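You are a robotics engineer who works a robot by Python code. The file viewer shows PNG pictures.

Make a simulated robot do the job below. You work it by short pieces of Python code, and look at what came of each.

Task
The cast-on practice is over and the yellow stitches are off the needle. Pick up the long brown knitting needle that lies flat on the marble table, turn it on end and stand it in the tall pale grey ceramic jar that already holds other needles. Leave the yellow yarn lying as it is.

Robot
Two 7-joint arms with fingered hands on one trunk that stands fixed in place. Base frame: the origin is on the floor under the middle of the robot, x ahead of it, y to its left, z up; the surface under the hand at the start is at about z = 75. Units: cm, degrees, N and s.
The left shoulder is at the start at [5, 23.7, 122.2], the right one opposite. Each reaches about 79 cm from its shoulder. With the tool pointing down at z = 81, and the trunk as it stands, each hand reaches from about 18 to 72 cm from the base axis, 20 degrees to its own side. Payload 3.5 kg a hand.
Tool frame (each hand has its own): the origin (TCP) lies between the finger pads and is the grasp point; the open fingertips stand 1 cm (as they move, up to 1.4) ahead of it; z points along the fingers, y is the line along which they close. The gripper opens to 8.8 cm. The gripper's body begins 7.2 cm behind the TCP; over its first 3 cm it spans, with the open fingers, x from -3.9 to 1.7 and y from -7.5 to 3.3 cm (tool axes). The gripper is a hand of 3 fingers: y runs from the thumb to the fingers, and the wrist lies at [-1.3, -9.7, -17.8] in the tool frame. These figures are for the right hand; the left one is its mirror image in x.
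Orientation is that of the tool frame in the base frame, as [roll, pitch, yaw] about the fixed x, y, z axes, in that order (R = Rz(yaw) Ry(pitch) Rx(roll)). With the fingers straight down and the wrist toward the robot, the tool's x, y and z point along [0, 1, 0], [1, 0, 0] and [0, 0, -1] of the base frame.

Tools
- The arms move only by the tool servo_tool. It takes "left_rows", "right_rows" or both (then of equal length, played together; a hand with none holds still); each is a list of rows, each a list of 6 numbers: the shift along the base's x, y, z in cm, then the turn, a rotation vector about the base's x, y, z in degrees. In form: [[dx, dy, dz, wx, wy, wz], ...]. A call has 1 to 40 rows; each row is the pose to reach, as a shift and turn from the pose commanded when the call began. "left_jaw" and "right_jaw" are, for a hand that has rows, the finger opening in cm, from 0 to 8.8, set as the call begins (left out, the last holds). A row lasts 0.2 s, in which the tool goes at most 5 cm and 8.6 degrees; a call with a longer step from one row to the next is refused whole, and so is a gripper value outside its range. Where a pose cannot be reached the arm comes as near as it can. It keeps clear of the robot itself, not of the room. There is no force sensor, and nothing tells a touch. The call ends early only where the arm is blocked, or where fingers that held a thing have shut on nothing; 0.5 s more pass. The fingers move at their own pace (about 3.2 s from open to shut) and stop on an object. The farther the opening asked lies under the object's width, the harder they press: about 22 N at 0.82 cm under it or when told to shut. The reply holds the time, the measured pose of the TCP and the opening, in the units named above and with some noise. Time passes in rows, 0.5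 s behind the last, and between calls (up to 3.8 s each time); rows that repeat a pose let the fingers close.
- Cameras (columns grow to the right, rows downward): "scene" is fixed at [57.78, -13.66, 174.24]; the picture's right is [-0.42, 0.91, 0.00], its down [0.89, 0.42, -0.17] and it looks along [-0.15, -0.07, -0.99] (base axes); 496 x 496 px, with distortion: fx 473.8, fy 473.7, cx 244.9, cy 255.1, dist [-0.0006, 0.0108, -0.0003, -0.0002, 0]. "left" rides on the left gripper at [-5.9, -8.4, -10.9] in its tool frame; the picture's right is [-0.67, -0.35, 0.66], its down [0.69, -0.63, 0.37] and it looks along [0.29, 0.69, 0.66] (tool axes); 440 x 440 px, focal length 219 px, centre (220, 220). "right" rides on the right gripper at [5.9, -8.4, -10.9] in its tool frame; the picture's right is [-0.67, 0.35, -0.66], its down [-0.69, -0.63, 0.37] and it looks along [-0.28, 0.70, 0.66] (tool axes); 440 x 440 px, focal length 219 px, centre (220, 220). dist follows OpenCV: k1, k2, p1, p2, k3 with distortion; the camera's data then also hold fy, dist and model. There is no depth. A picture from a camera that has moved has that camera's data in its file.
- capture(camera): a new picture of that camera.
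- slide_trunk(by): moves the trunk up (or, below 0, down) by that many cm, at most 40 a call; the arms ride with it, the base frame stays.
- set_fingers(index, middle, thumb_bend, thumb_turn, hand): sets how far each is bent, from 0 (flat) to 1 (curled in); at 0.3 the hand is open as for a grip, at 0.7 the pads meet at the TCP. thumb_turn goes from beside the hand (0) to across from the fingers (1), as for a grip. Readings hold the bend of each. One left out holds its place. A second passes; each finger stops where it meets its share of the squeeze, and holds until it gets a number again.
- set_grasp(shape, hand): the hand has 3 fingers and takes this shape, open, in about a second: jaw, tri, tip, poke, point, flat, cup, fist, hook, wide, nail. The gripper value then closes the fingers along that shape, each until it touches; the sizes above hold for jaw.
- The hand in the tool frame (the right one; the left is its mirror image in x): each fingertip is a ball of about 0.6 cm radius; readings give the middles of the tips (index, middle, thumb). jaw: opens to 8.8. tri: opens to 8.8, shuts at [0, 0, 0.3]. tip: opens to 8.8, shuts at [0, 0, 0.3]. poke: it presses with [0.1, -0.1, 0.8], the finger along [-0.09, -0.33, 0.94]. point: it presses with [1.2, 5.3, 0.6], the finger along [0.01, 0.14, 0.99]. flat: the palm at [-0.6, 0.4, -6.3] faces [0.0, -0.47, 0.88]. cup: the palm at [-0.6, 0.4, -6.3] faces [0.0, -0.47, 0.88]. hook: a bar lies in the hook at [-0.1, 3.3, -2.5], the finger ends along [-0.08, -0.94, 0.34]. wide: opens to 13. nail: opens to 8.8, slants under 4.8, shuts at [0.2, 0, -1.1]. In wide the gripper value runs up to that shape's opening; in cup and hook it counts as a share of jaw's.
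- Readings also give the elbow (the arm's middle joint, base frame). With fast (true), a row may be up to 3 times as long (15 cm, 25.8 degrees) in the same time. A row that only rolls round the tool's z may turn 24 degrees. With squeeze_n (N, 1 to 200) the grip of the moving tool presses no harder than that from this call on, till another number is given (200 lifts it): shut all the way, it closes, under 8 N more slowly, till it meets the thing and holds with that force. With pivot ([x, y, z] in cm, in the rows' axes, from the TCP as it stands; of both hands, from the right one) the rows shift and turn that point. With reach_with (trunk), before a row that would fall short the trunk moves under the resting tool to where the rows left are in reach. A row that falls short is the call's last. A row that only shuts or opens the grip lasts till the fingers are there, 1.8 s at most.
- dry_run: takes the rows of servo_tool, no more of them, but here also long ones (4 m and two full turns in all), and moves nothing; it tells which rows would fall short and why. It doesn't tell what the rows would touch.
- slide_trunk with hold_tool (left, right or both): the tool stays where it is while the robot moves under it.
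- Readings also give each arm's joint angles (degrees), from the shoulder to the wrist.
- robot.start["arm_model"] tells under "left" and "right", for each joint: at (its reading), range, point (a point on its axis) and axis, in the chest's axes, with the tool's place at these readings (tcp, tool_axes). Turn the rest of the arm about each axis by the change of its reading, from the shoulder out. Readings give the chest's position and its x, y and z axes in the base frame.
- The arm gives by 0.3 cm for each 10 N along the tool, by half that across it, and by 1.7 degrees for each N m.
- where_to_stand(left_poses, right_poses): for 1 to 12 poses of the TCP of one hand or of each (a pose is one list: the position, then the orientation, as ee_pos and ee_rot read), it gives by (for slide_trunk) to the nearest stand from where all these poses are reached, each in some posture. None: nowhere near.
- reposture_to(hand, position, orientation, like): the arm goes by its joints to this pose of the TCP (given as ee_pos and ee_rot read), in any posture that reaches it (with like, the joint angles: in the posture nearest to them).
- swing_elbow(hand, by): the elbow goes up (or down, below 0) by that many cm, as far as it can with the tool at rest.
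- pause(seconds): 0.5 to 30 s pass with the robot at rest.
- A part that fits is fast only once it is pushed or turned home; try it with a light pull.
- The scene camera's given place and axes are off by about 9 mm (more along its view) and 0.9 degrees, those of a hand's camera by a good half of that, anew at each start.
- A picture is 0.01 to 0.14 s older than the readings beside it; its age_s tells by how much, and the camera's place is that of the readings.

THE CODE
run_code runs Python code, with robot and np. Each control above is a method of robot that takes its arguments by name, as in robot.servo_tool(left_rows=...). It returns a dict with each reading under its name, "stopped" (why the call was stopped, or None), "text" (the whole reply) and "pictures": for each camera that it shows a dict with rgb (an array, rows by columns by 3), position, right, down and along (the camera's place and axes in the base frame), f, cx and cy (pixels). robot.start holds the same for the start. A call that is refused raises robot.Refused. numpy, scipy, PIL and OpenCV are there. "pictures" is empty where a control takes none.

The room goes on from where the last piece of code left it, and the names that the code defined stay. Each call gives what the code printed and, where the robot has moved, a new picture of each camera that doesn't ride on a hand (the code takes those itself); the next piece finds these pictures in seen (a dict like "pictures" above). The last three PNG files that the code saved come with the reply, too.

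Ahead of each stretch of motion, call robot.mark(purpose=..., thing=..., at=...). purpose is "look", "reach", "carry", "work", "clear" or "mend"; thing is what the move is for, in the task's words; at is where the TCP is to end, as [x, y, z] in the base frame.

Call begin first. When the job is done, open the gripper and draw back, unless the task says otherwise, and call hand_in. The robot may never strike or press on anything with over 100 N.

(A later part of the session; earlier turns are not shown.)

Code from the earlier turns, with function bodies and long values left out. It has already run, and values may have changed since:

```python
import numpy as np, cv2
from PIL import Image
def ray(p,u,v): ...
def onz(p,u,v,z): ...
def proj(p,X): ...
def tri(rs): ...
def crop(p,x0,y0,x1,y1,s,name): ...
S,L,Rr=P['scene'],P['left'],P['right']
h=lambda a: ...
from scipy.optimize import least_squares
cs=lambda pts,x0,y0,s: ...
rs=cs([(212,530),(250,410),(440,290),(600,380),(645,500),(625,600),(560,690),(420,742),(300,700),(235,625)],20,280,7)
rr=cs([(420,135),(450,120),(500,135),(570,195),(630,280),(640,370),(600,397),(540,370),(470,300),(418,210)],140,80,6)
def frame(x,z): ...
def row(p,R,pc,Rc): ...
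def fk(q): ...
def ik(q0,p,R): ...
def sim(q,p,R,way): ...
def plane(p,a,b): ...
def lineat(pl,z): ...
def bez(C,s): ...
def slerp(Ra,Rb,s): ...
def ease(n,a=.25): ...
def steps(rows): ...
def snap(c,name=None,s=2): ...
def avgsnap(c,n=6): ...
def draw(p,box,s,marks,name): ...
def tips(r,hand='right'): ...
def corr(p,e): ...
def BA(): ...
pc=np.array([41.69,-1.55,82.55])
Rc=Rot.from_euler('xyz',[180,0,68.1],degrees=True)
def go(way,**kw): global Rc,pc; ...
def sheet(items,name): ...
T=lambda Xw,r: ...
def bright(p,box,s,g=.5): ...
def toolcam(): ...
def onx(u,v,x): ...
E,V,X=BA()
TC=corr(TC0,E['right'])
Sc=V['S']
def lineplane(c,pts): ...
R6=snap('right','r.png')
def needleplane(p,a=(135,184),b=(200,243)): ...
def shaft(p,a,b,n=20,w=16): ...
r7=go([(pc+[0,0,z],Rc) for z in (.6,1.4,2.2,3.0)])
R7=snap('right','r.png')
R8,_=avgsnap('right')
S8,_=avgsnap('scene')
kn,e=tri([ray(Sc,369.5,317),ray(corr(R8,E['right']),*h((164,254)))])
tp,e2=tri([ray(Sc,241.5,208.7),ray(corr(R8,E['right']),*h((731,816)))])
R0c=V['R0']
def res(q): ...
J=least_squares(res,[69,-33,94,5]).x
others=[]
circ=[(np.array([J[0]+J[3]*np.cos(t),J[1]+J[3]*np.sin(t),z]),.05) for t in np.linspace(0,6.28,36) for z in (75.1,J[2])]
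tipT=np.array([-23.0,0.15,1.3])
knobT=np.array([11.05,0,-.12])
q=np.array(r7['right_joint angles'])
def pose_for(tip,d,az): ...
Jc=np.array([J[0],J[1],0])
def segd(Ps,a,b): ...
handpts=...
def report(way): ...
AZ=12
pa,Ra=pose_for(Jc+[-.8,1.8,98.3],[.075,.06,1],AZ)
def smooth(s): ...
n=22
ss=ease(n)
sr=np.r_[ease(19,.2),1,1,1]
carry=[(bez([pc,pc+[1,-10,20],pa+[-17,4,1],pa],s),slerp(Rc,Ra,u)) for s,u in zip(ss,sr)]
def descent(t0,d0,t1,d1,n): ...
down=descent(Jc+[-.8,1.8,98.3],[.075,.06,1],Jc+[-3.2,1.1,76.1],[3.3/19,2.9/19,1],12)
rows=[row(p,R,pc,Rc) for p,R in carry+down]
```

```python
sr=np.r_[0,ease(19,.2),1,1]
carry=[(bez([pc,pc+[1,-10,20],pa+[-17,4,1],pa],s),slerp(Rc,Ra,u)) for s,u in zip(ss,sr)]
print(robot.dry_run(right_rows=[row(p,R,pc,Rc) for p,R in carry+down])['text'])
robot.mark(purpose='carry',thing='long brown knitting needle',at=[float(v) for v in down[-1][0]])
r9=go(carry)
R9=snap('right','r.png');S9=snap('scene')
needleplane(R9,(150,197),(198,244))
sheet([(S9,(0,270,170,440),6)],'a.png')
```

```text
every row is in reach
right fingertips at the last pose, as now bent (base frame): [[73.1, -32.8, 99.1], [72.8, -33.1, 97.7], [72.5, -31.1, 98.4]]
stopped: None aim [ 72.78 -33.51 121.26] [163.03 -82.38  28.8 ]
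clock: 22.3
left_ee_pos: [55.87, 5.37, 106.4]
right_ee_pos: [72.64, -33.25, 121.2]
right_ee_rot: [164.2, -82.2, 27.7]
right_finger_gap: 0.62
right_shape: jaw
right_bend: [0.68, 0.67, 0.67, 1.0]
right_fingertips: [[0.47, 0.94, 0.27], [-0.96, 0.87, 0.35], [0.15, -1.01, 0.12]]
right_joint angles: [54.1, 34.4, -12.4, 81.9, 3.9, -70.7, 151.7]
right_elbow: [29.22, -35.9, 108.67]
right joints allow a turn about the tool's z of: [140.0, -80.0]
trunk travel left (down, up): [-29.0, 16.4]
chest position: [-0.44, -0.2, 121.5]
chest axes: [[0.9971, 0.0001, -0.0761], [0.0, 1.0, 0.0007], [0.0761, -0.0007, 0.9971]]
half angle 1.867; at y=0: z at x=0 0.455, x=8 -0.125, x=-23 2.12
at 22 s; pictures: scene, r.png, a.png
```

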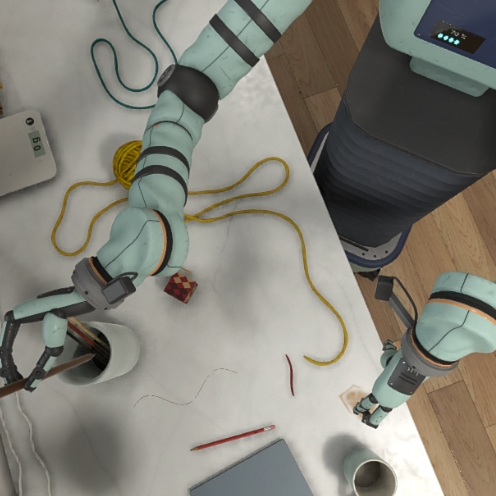

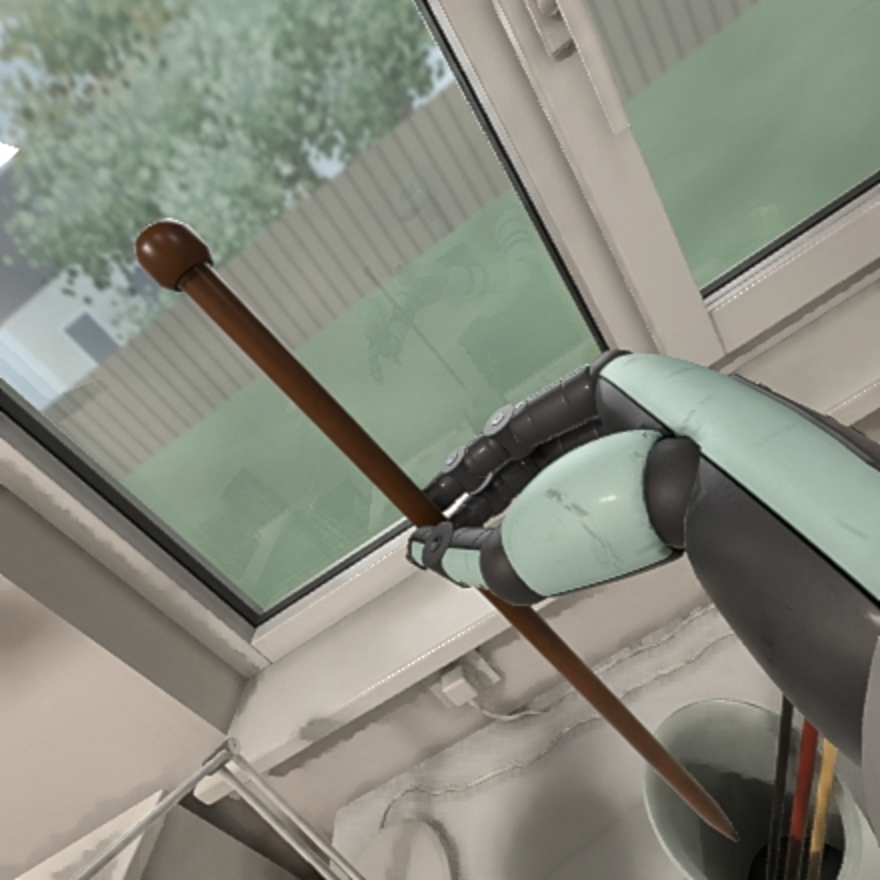

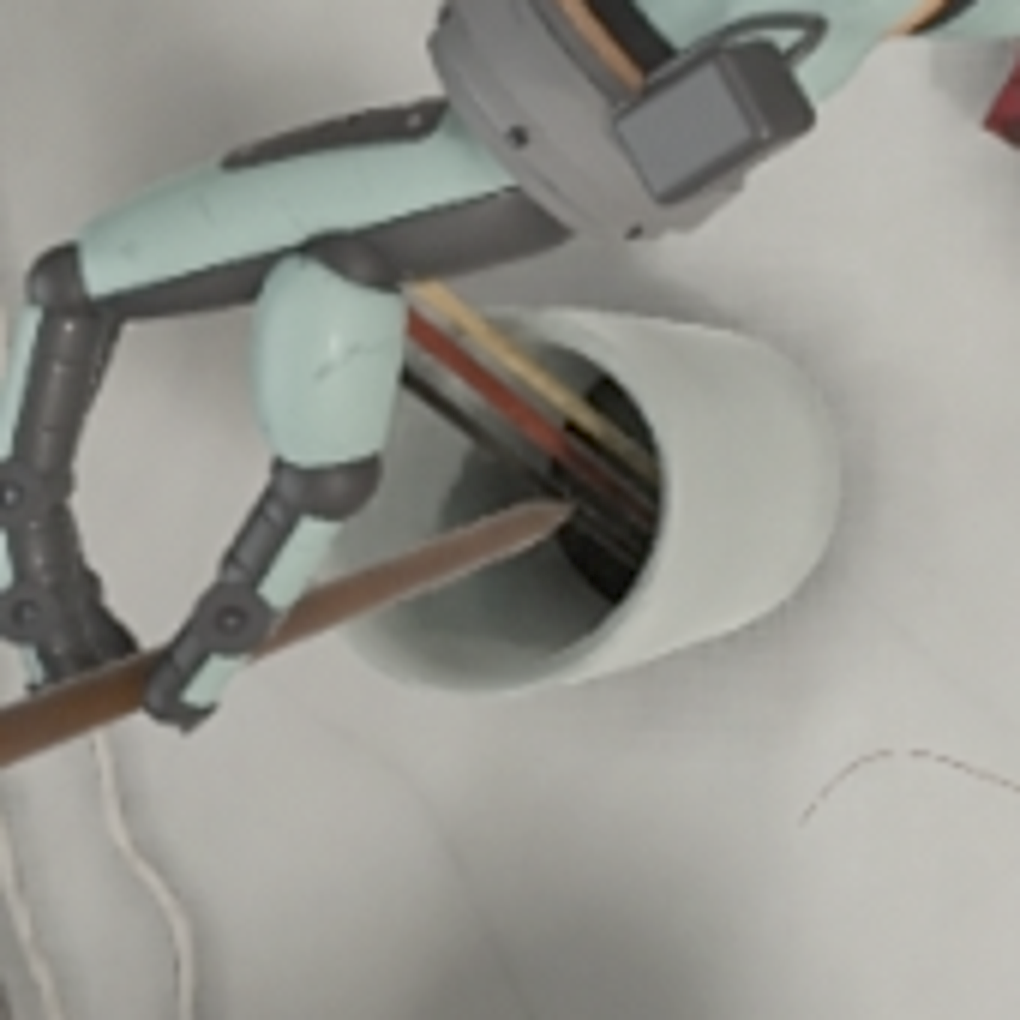

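```python
R9c=corr(R9,E['right'])
tp,e2=tri([ray(Sc,*cs([(580,505)],0,270,6)[0]),ray(R9c,*h((739,842)))]);print(tp-Jc,e2,T(tp,r9))
o,d=ray(TC,*h((739,842)));print([o+d*(x-o[0])/d[0] for x in (-22.5,-23,-23.5)])
o,d=ray(TC,*h((173,254)));print([o+d*(x-o[0])/d[0] for x in (10.5,10.8,11,11.2)])
pl=[plane(Sc,*cs([(580,505),(0,737)],0,270,6)),plane(R9c,h((739,842)),h((173,254)))]
for z in (98.3,121.2,132.2): print(z,lineat(pl,z)-J[:2],T(np.r_[lineat(pl,z),z],r9))
draw(R9c,(300,330,440,440),7,circ[1::2]+[(a+(b-a)*s,.1) for a,b in others for s in (0,.2,.4,.6,.7,.8)],'a.png')
Image.fromarray(np.hstack([bright(p,(185,215,265,300),7,.7) for p in (R8,R9)])).save('b.png')
draw(dict(Sc,rgb=S9['rgb']),(0,340,80,420),10,[(t,.6) for t in tips(r9)],'c.png')
```

```text
[-1.56  3.11 98.66] [np.float64(0.1617908647617228), np.float64(0.16179086476171622)] [-22.59  -0.96   0.95]
[array([-22.5 ,  -0.88,   1.03]), array([-23.  ,  -0.75,   1.24]), array([-23.5 ,  -0.61,   1.44])]
[array([10.5 , -0.68, -1.18]), array([10.8 , -0.15, -0.54]), array([11.  ,  0.2 , -0.12]), array([11.2 ,  0.55,  0.31])]
98.3 [-0.96  2.64] [-22.9   -0.39   1.48]
121.2 [0.84 3.41] [0.05 0.09 0.38]
132.2 [1.7  3.77] [11.07  0.31 -0.15]
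at 22 s; pictures: a.png, b.png, c.png
```

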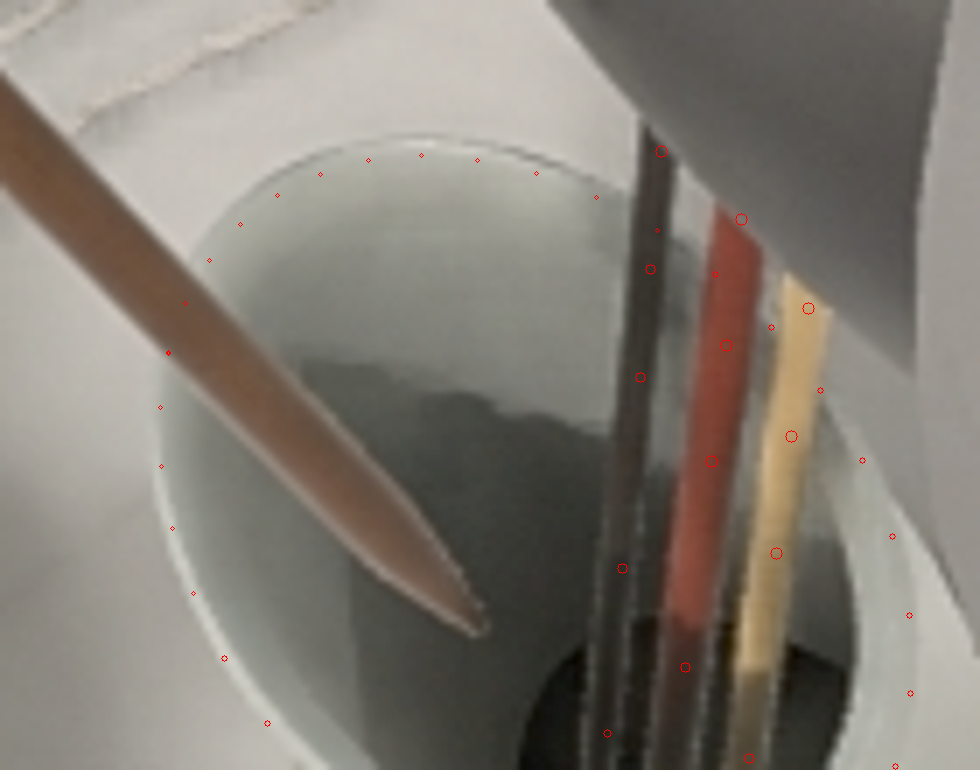

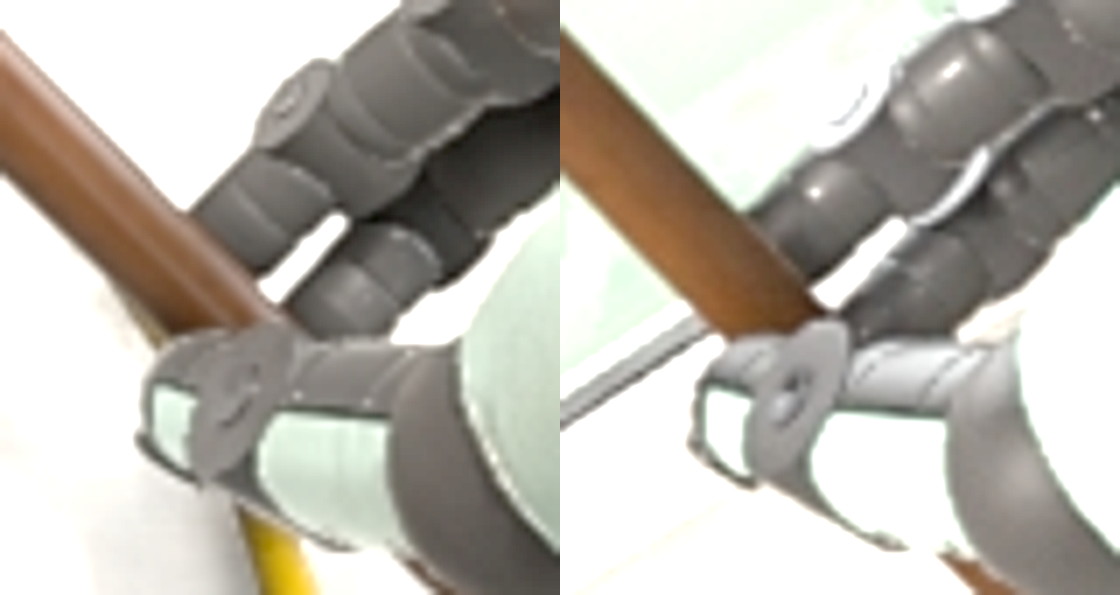

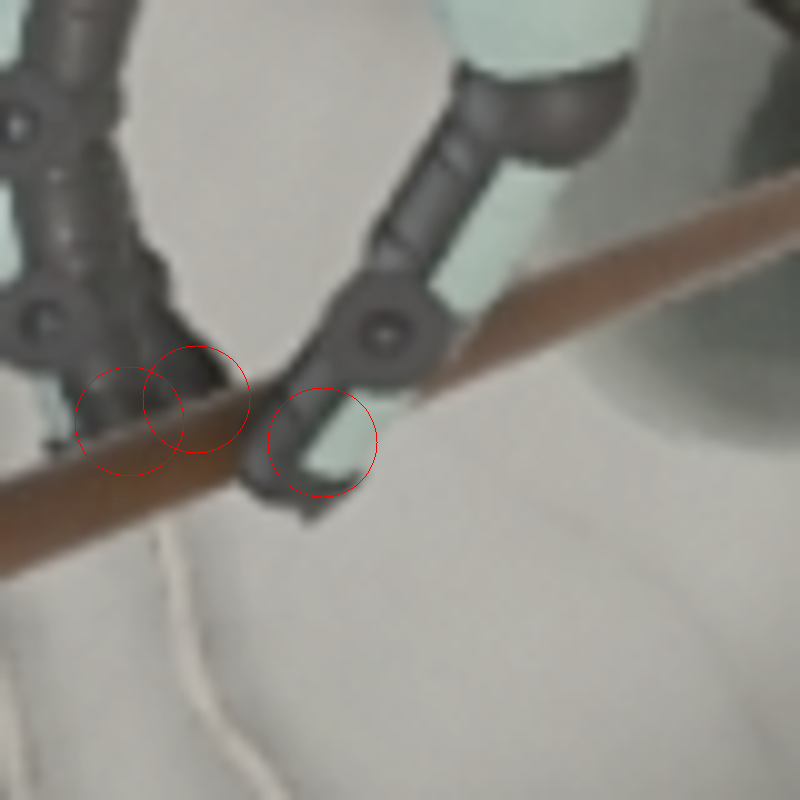

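```python
tipT=np.array([-22.95,-.62,1.35]);knobT=np.array([11.0,.25,-.13])
Jc=np.array([72.38,-36.85,0])
t0=pc+Rc.apply(tipT);d0=Rc.apply(knobT-tipT);d0/=d0[2];print(t0-Jc,d0)
down=descent(t0,d0,Jc+[-3.2,1.1,76.0],[3.3/19,2.95/19,1],13)
report(down)
rows=[row(p,R,pc,Rc) for p,R in down];print(steps(rows))
dr=robot.dry_run(right_rows=rows)['text'];print(dr)
if dr.startswith('every row'):
    robot.mark(purpose='carry',thing='long brown knitting needle',at=[float(v) for v in down[-1][0]])
    r10=go(down)
    R10=snap('right','r.png');S10=snap('scene')
    sheet([(S10,(0,270,170,440),6)],'a.png')
```

```text
[-1.09  2.76 98.31] [0.08 0.03 1.  ]
tcp [ 72.8 -33.5 120.8] tip [-1.1  2.7 97.8] rimr 2.7 n-n 6.2 h-n 14.9 h-rim 23.0 left 28
tcp [ 72.8 -33.3 119.7] tip [-1.2  2.7 96.8] rimr 2.7 n-n 5.7 h-n 14.0 h-rim 22.0 left 28
tcp [ 72.9 -33.2 118.1] tip [-1.3  2.7 95.2] rimr 2.7 n-n 5.1 h-n 12.5 h-rim 20.5 left 28
tcp [ 72.9 -33.  115.9] tip [-1.4  2.6 93. ] rimr 2.7 n-n 4.2 h-n 10.6 h-rim 18.3 left 28
tcp [ 73.  -32.8 113.5] tip [-1.6  2.5 90.7] rimr 2.8 n-n 3.2 h-n 8.5 h-rim 15.9 left 27
tcp [ 73.  -32.6 111.1] tip [-1.8  2.3 88.3] rimr 2.9 n-n 2.3 h-n 6.5 h-rim 13.8 left 28
tcp [ 73.  -32.5 108.6] tip [-2.   2.2 85.9] rimr 3.0 n-n 1.6 h-n 4.7 h-rim 11.5 left 28
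tcp [ 73.  -32.4 106.2] tip [-2.3  2.  83.5] rimr 3.1 n-n 1.4 h-n 3.7 h-rim 9.1 left 29
tcp [ 72.9 -32.4 103.8] tip [-2.5  1.7 81.2] rimr 3.3 n-n 1.4 h-n 3.2 h-rim 6.7 left 29
tcp [ 72.9 -32.4 101.6] tip [-2.8  1.5 79. ] rimr 3.5 n-n 1.4 h-n 2.8 h-rim 4.5 left 30
tcp [ 72.8 -32.4 100. ] tip [-3.   1.3 77.5] rimr 3.7 n-n 1.4 h-n 2.7 h-rim 2.9 left 30
tcp [ 72.8 -32.4  98.9] tip [-3.1  1.2 76.5] rimr 3.8 n-n 1.4 h-n 2.5 h-rim 1.9 left 31
tcp [ 72.7 -32.4  98.5] tip [-3.2  1.1 76. ] rimr 3.9 n-n 1.4 h-n 2.4 h-rim 1.5 left 31
(array([0.5, 1.1, 1.6, 2.2, 2.4, 2.4, 2.4, 2.4, 2.4, 2.2, 1.6, 1. , 0.5]), array([0.3, 0.4, 0.6, 0.9, 0.9, 0.9, 0.9, 0.9, 0.9, 0.8, 0.6, 0.4, 0.2]))
every row is in reach
right fingertips at the last pose, as now bent (base frame): [[73.2, -33.0, 99.0], [73.0, -33.2, 97.6], [72.7, -31.3, 98.4]]
stopped: None aim [ 72.74 -32.37  98.47] [149.57 -73.99  41.8 ]
clock: 25.3
left_ee_pos: [55.87, 5.39, 106.39]
right_ee_pos: [72.7, -32.14, 98.39]
right_ee_rot: [150.0, -74.3, 41.5]
right_finger_gap: 0.67
right_shape: jaw
right_bend: [0.68, 0.68, 0.67, 1.0]
right_fingertips: [[0.47, 0.94, 0.27], [-1.0, 0.81, 0.26], [0.09, -0.91, 0.28]]
right_joint angles: [39.9, 15.4, -3.5, 63.2, -41.1, -42.2, 155.8]
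right_elbow: [24.52, -29.13, 99.62]
right joints allow a turn about the tool's z of: [150.0, -20.0]
trunk travel left (down, up): [-29.0, 16.4]
chest position: [-0.44, -0.18, 121.45]
chest axes: [[0.9971, 0.0, -0.0764], [0.0, 1.0, 0.0006], [0.0764, -0.0006, 0.9971]]
at 25 s; pictures: scene, r.png, a.png
```

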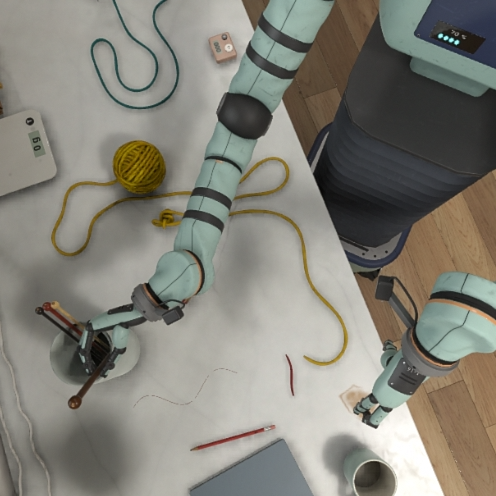

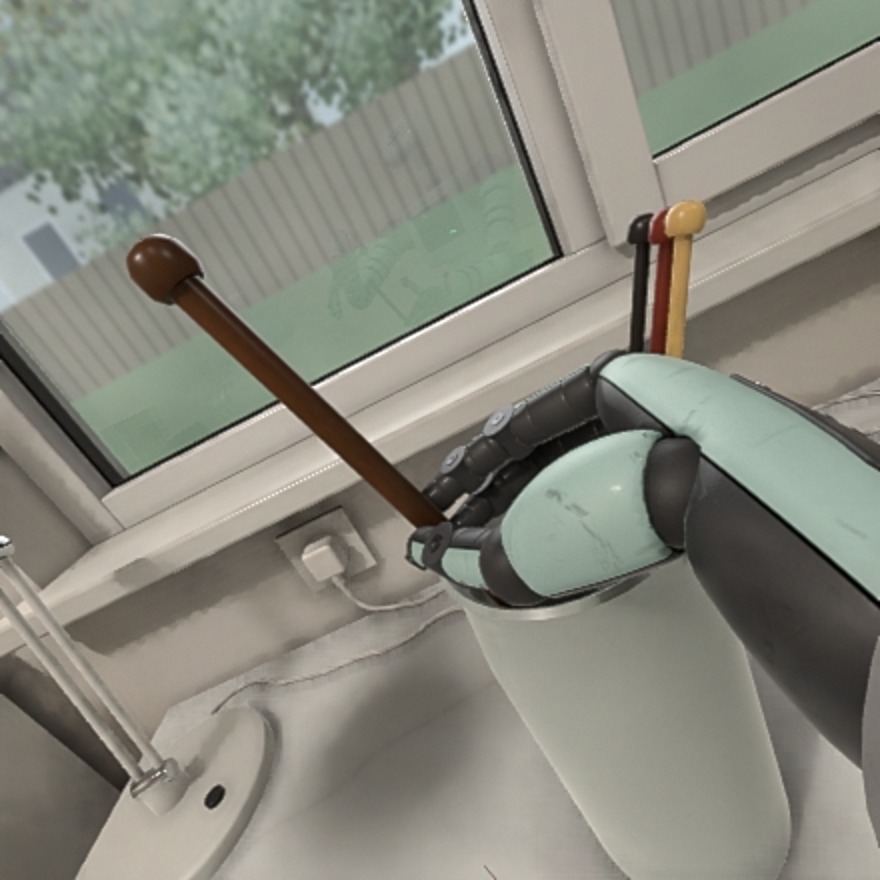

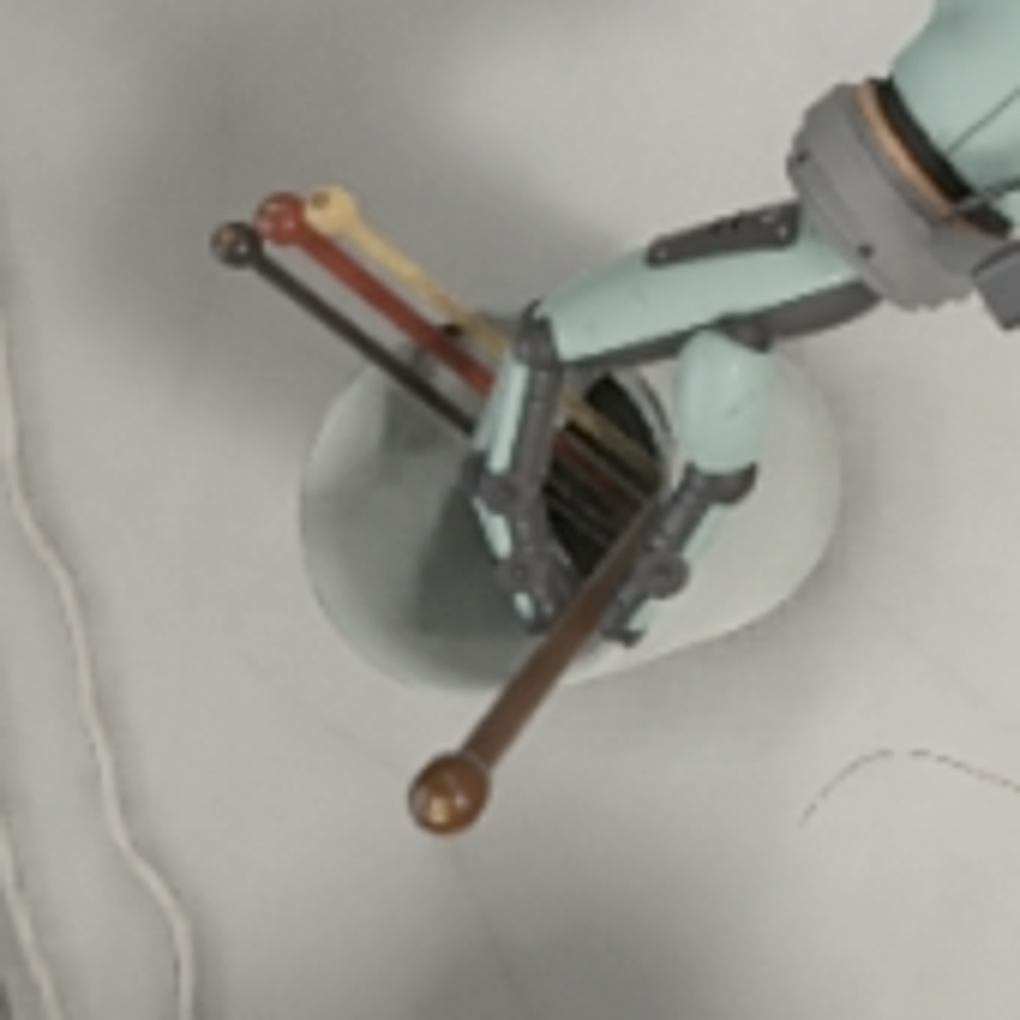

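```python
R10c=corr(R10,E['right'])
kn,e=tri([ray(Sc,*cs([(449,793)],0,270,6)[0]),ray(R10c,*h((164,269)))]);print(kn,kn-Jc,e,T(kn,r10))
g=np.array(r10['right_ee_pos'])+Rc.apply([0,0,.4]);d=(kn-g)/np.linalg.norm(kn-g);print('tip',kn-34*d-Jc,'rim',kn+d*(94.9-kn[2])/d[2]-Jc)
zb=-Rc.apply([0,0,1]);pe=pc+np.array([-14,2,6])
back=[(bez([pc,pc+zb*6+[0,.8,.3],pe],s),Rc) for s in ease(9,.4)]
for p,R in back:
    H=p+R.apply(handpts);print(p,min(segd(H,*o) for o in others).round(1),H[:,2].min().round(1))
print(robot.dry_run(right_rows=[row(p,R,pc,Rc) for p,R in back])['text'])
```

```text
[ 75.62 -30.33 108.92] [  3.24   6.52 108.92] [np.float64(0.026743574128343002), np.float64(0.026743574128346357)] [11.06  0.29  0.64]
tip [-4.55  1.17 76.26] rim [-0.11  4.22 94.9 ]
[ 72.33 -32.38  98.59] 2.3 95.5
[ 71.37 -32.39  98.9 ] 2.5 95.8
[ 69.82 -32.34  99.45] 2.5 96.4
[ 67.58 -32.15 100.32] 3.5 97.2
[ 65.13 -31.8  101.38] 5.0 98.3
[ 62.59 -31.31 102.55] 7.0 99.5
[ 60.63 -30.86 103.51] 8.7 100.4
[ 59.32 -30.52 104.17] 9.9 101.1
[ 58.74 -30.37 104.47] 10.5 101.4
every row is in reach
right fingertips at the last pose, as now bent (base frame): [[59.2, -31.0, 105.0], [58.9, -31.2, 103.5], [58.8, -29.3, 104.3]]
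at 25 s; pictures: scene
```

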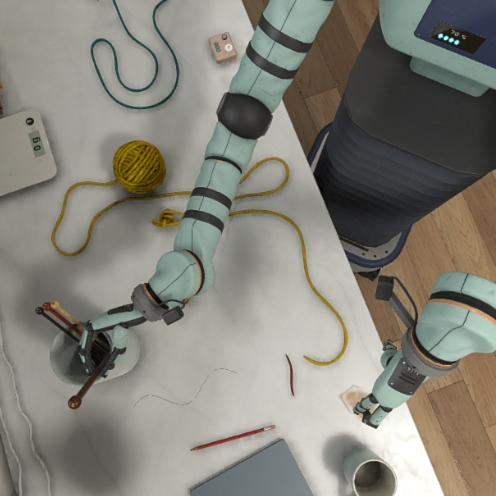

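```python
pe=pc+np.array([-18,3,7.5])
back=[(bez([pc,pc+zb*7+[0,1,.4],pe],s),Rc) for s in ease(11,.4)]
print(robot.dry_run(right_rows=[row(p,R,pc,Rc) for p,R in back])['text'])
robot.mark(purpose='clear',thing='long brown knitting needle',at=[float(v) for v in pe])
r11=go([(pc,Rc)],right_jaw=2.8)
R11=snap('right')
r12=go(back,right_jaw=8.8)
R12=snap('right');S12=snap('scene')
sheet([(R11,(0,0,440,440),2),(R12,(0,0,440,440),2)],'r.png')
sheet([(S12,(0,270,170,440),6)],'a.png')
```

```text
every row is in reach
right fingertips at the last pose, as now bent (base frame): [[55.2, -30.0, 106.5], [54.9, -30.2, 105.0], [54.8, -28.3, 105.8]]
stopped: None aim [ 72.74 -32.37  98.47] [149.57 -73.99  41.8 ]
clock: 26.6
left_ee_pos: [55.87, 5.4, 106.4]
right_ee_pos: [72.71, -32.11, 98.39]
right_ee_rot: [150.0, -74.3, 41.5]
right_finger_gap: 2.5
right_shape: jaw
right_bend: [0.57, 0.58, 0.59, 1.0]
right_fingertips: [[0.54, 1.98, 0.22], [-0.95, 2.0, 0.35], [-0.03, -2.04, 0.23]]
right_joint angles: [39.9, 15.4, -3.5, 63.1, -41.1, -42.2, 155.9]
right_elbow: [24.33, -29.22, 99.47]
right joints allow a turn about the tool's z of: [150.0, -20.0]
trunk travel left (down, up): [-29.0, 16.4]
chest position: [-0.45, -0.17, 121.45]
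chest axes: [[0.9971, 0.0, -0.0762], [0.0, 1.0, 0.0005], [0.0762, -0.0005, 0.9971]]
stopped: None aim [ 54.74 -29.37 105.97] [149.57 -73.99  41.8 ]
clock: 29.4
left_ee_pos: [55.86, 5.41, 106.39]
right_ee_pos: [54.25, -29.19, 105.92]
right_ee_rot: [150.0, -74.3, 41.5]
right_finger_gap: 8.7
right_shape: jaw
right_bend: [0.33, 0.31, 0.3, 0.97]
right_fingertips: [[0.47, 4.56, 0.33], [-1.01, 4.94, 0.34], [0.01, -5.02, 0.16]]
right_joint angles: [13.4, 12.5, -5.3, 121.1, -17.1, -70.4, 134.7]
right_elbow: [11.54, -29.97, 92.62]
right joints allow a turn about the tool's z of: [40.0, -220.0]
trunk travel left (down, up): [-29.0, 16.4]
chest position: [-0.53, -0.07, 121.33]
chest axes: [[0.9971, 0.0, -0.0755], [0.0, 1.0, 0.0004], [0.0755, -0.0004, 0.9971]]
at 29 s; pictures: scene, r.png, a.png
```

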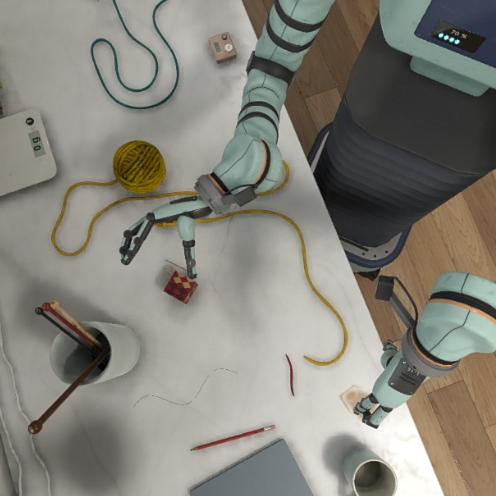

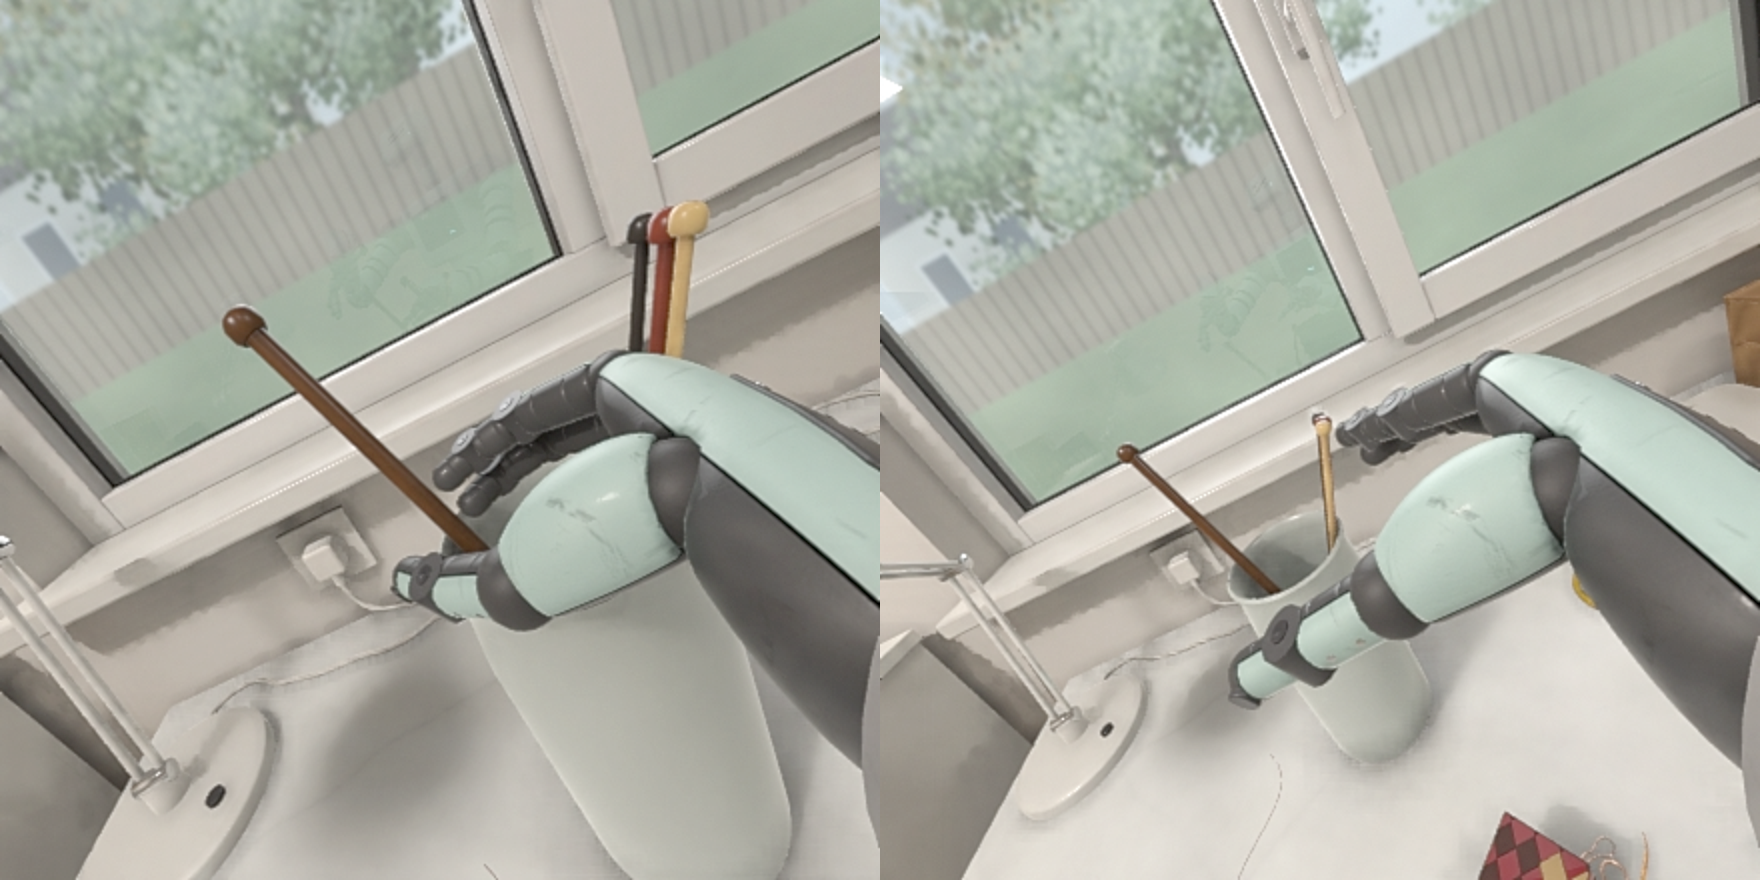

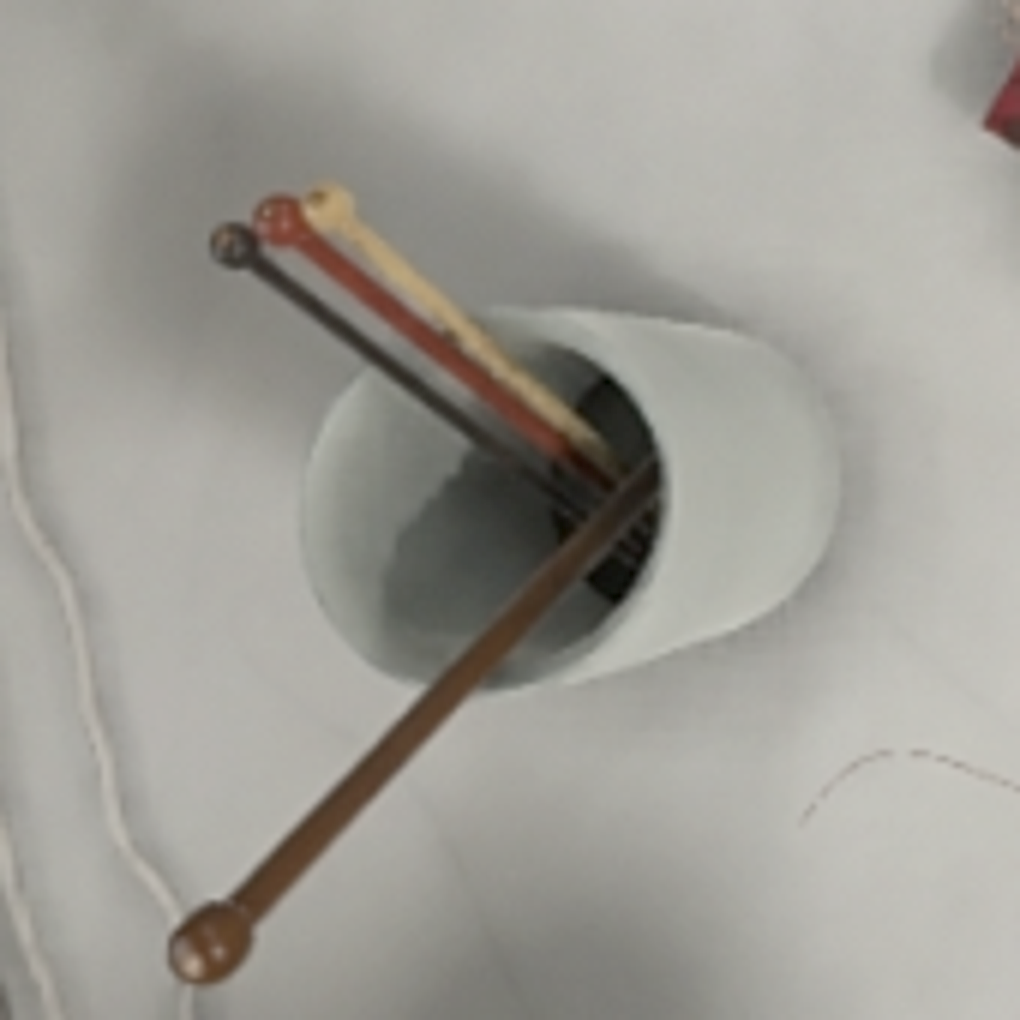

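```python
R13,_=avgsnap('right');S13,_=avgsnap('scene');R13c=corr(R13,E['right'])
kn,e=tri([ray(Sc,*cs([(210,942)],0,270,6)[0]),ray(corr(R12,E['right']),*h((246,454)))]);print(kn,e)
pl=[plane(Sc,*cs([(210,942),(650,480)],0,270,6)),plane(corr(R12,E['right']),h((246,454)),h((392,590)))]
rim=np.r_[lineat(pl,94.9),94.9];d=(kn-rim)/np.linalg.norm(kn-rim);print('lean',np.degrees(np.arccos(d[2])),'tip',kn-34*d-Jc,'rim',rim-Jc)
sheet([(S,(0,0,496,496),2),(S13,(0,0,496,496),2)],'a.png')
sheet([(S12,(0,270,170,440),4),(S13,(0,270,170,440),4)],'b.png')
Image.fromarray(((S['rgb'].astype(int)+S13['rgb'])//2).astype(np.uint8)).resize((992,992),Image.BICUBIC).save('c.png')
```

```text
[ 81.15 -34.04 107.34] [np.float64(0.029125614128116588), np.float64(0.029125614128108757)]
lean 11.192017354014299 tip [ 8.46 -3.78 73.98] rim [ 8.65  0.36 94.9 ]
at 29 s; pictures: a.png, b.png, c.png
```

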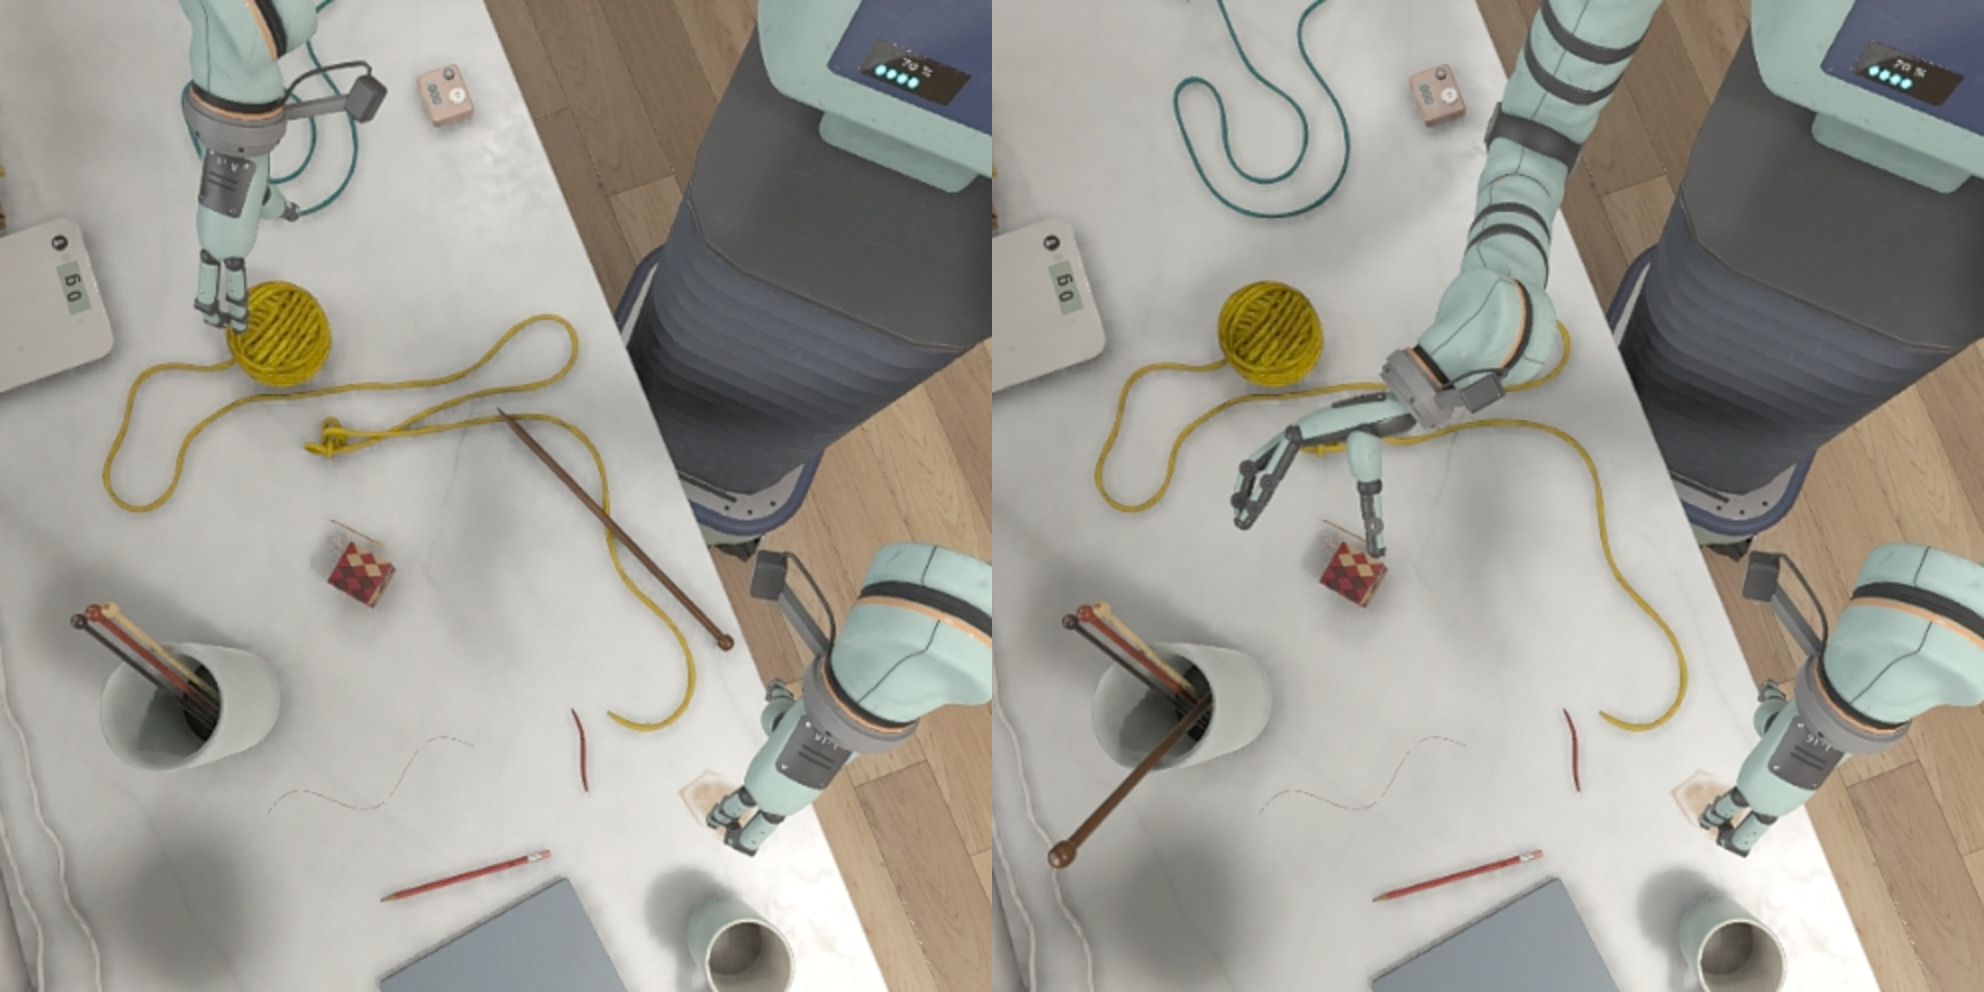

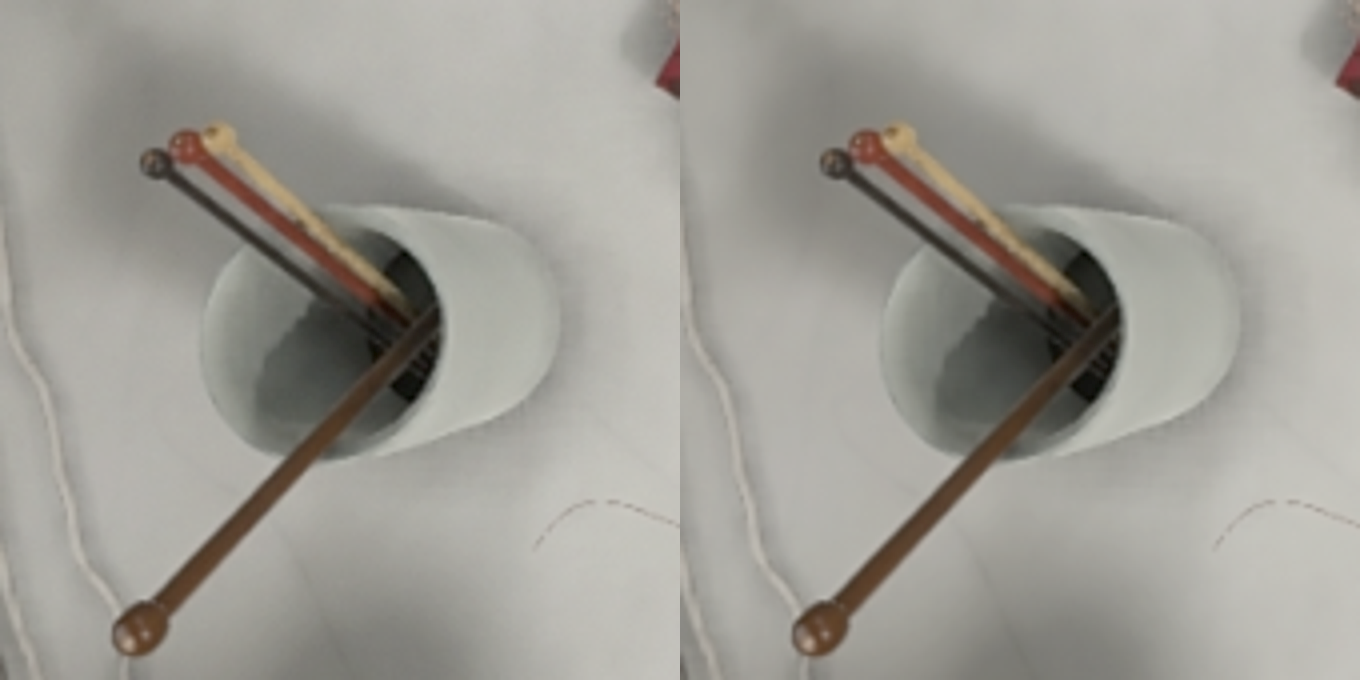

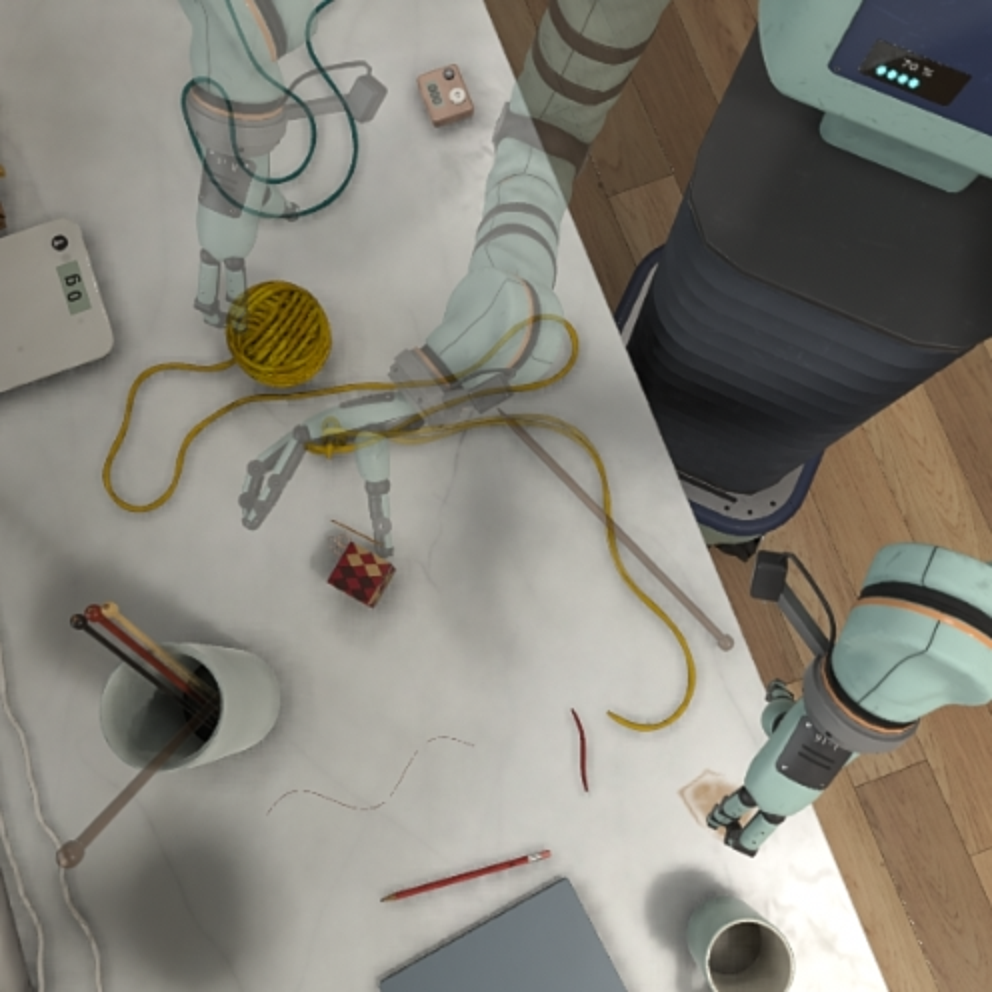

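Request:
hand_in()

```text
Handed in.
```

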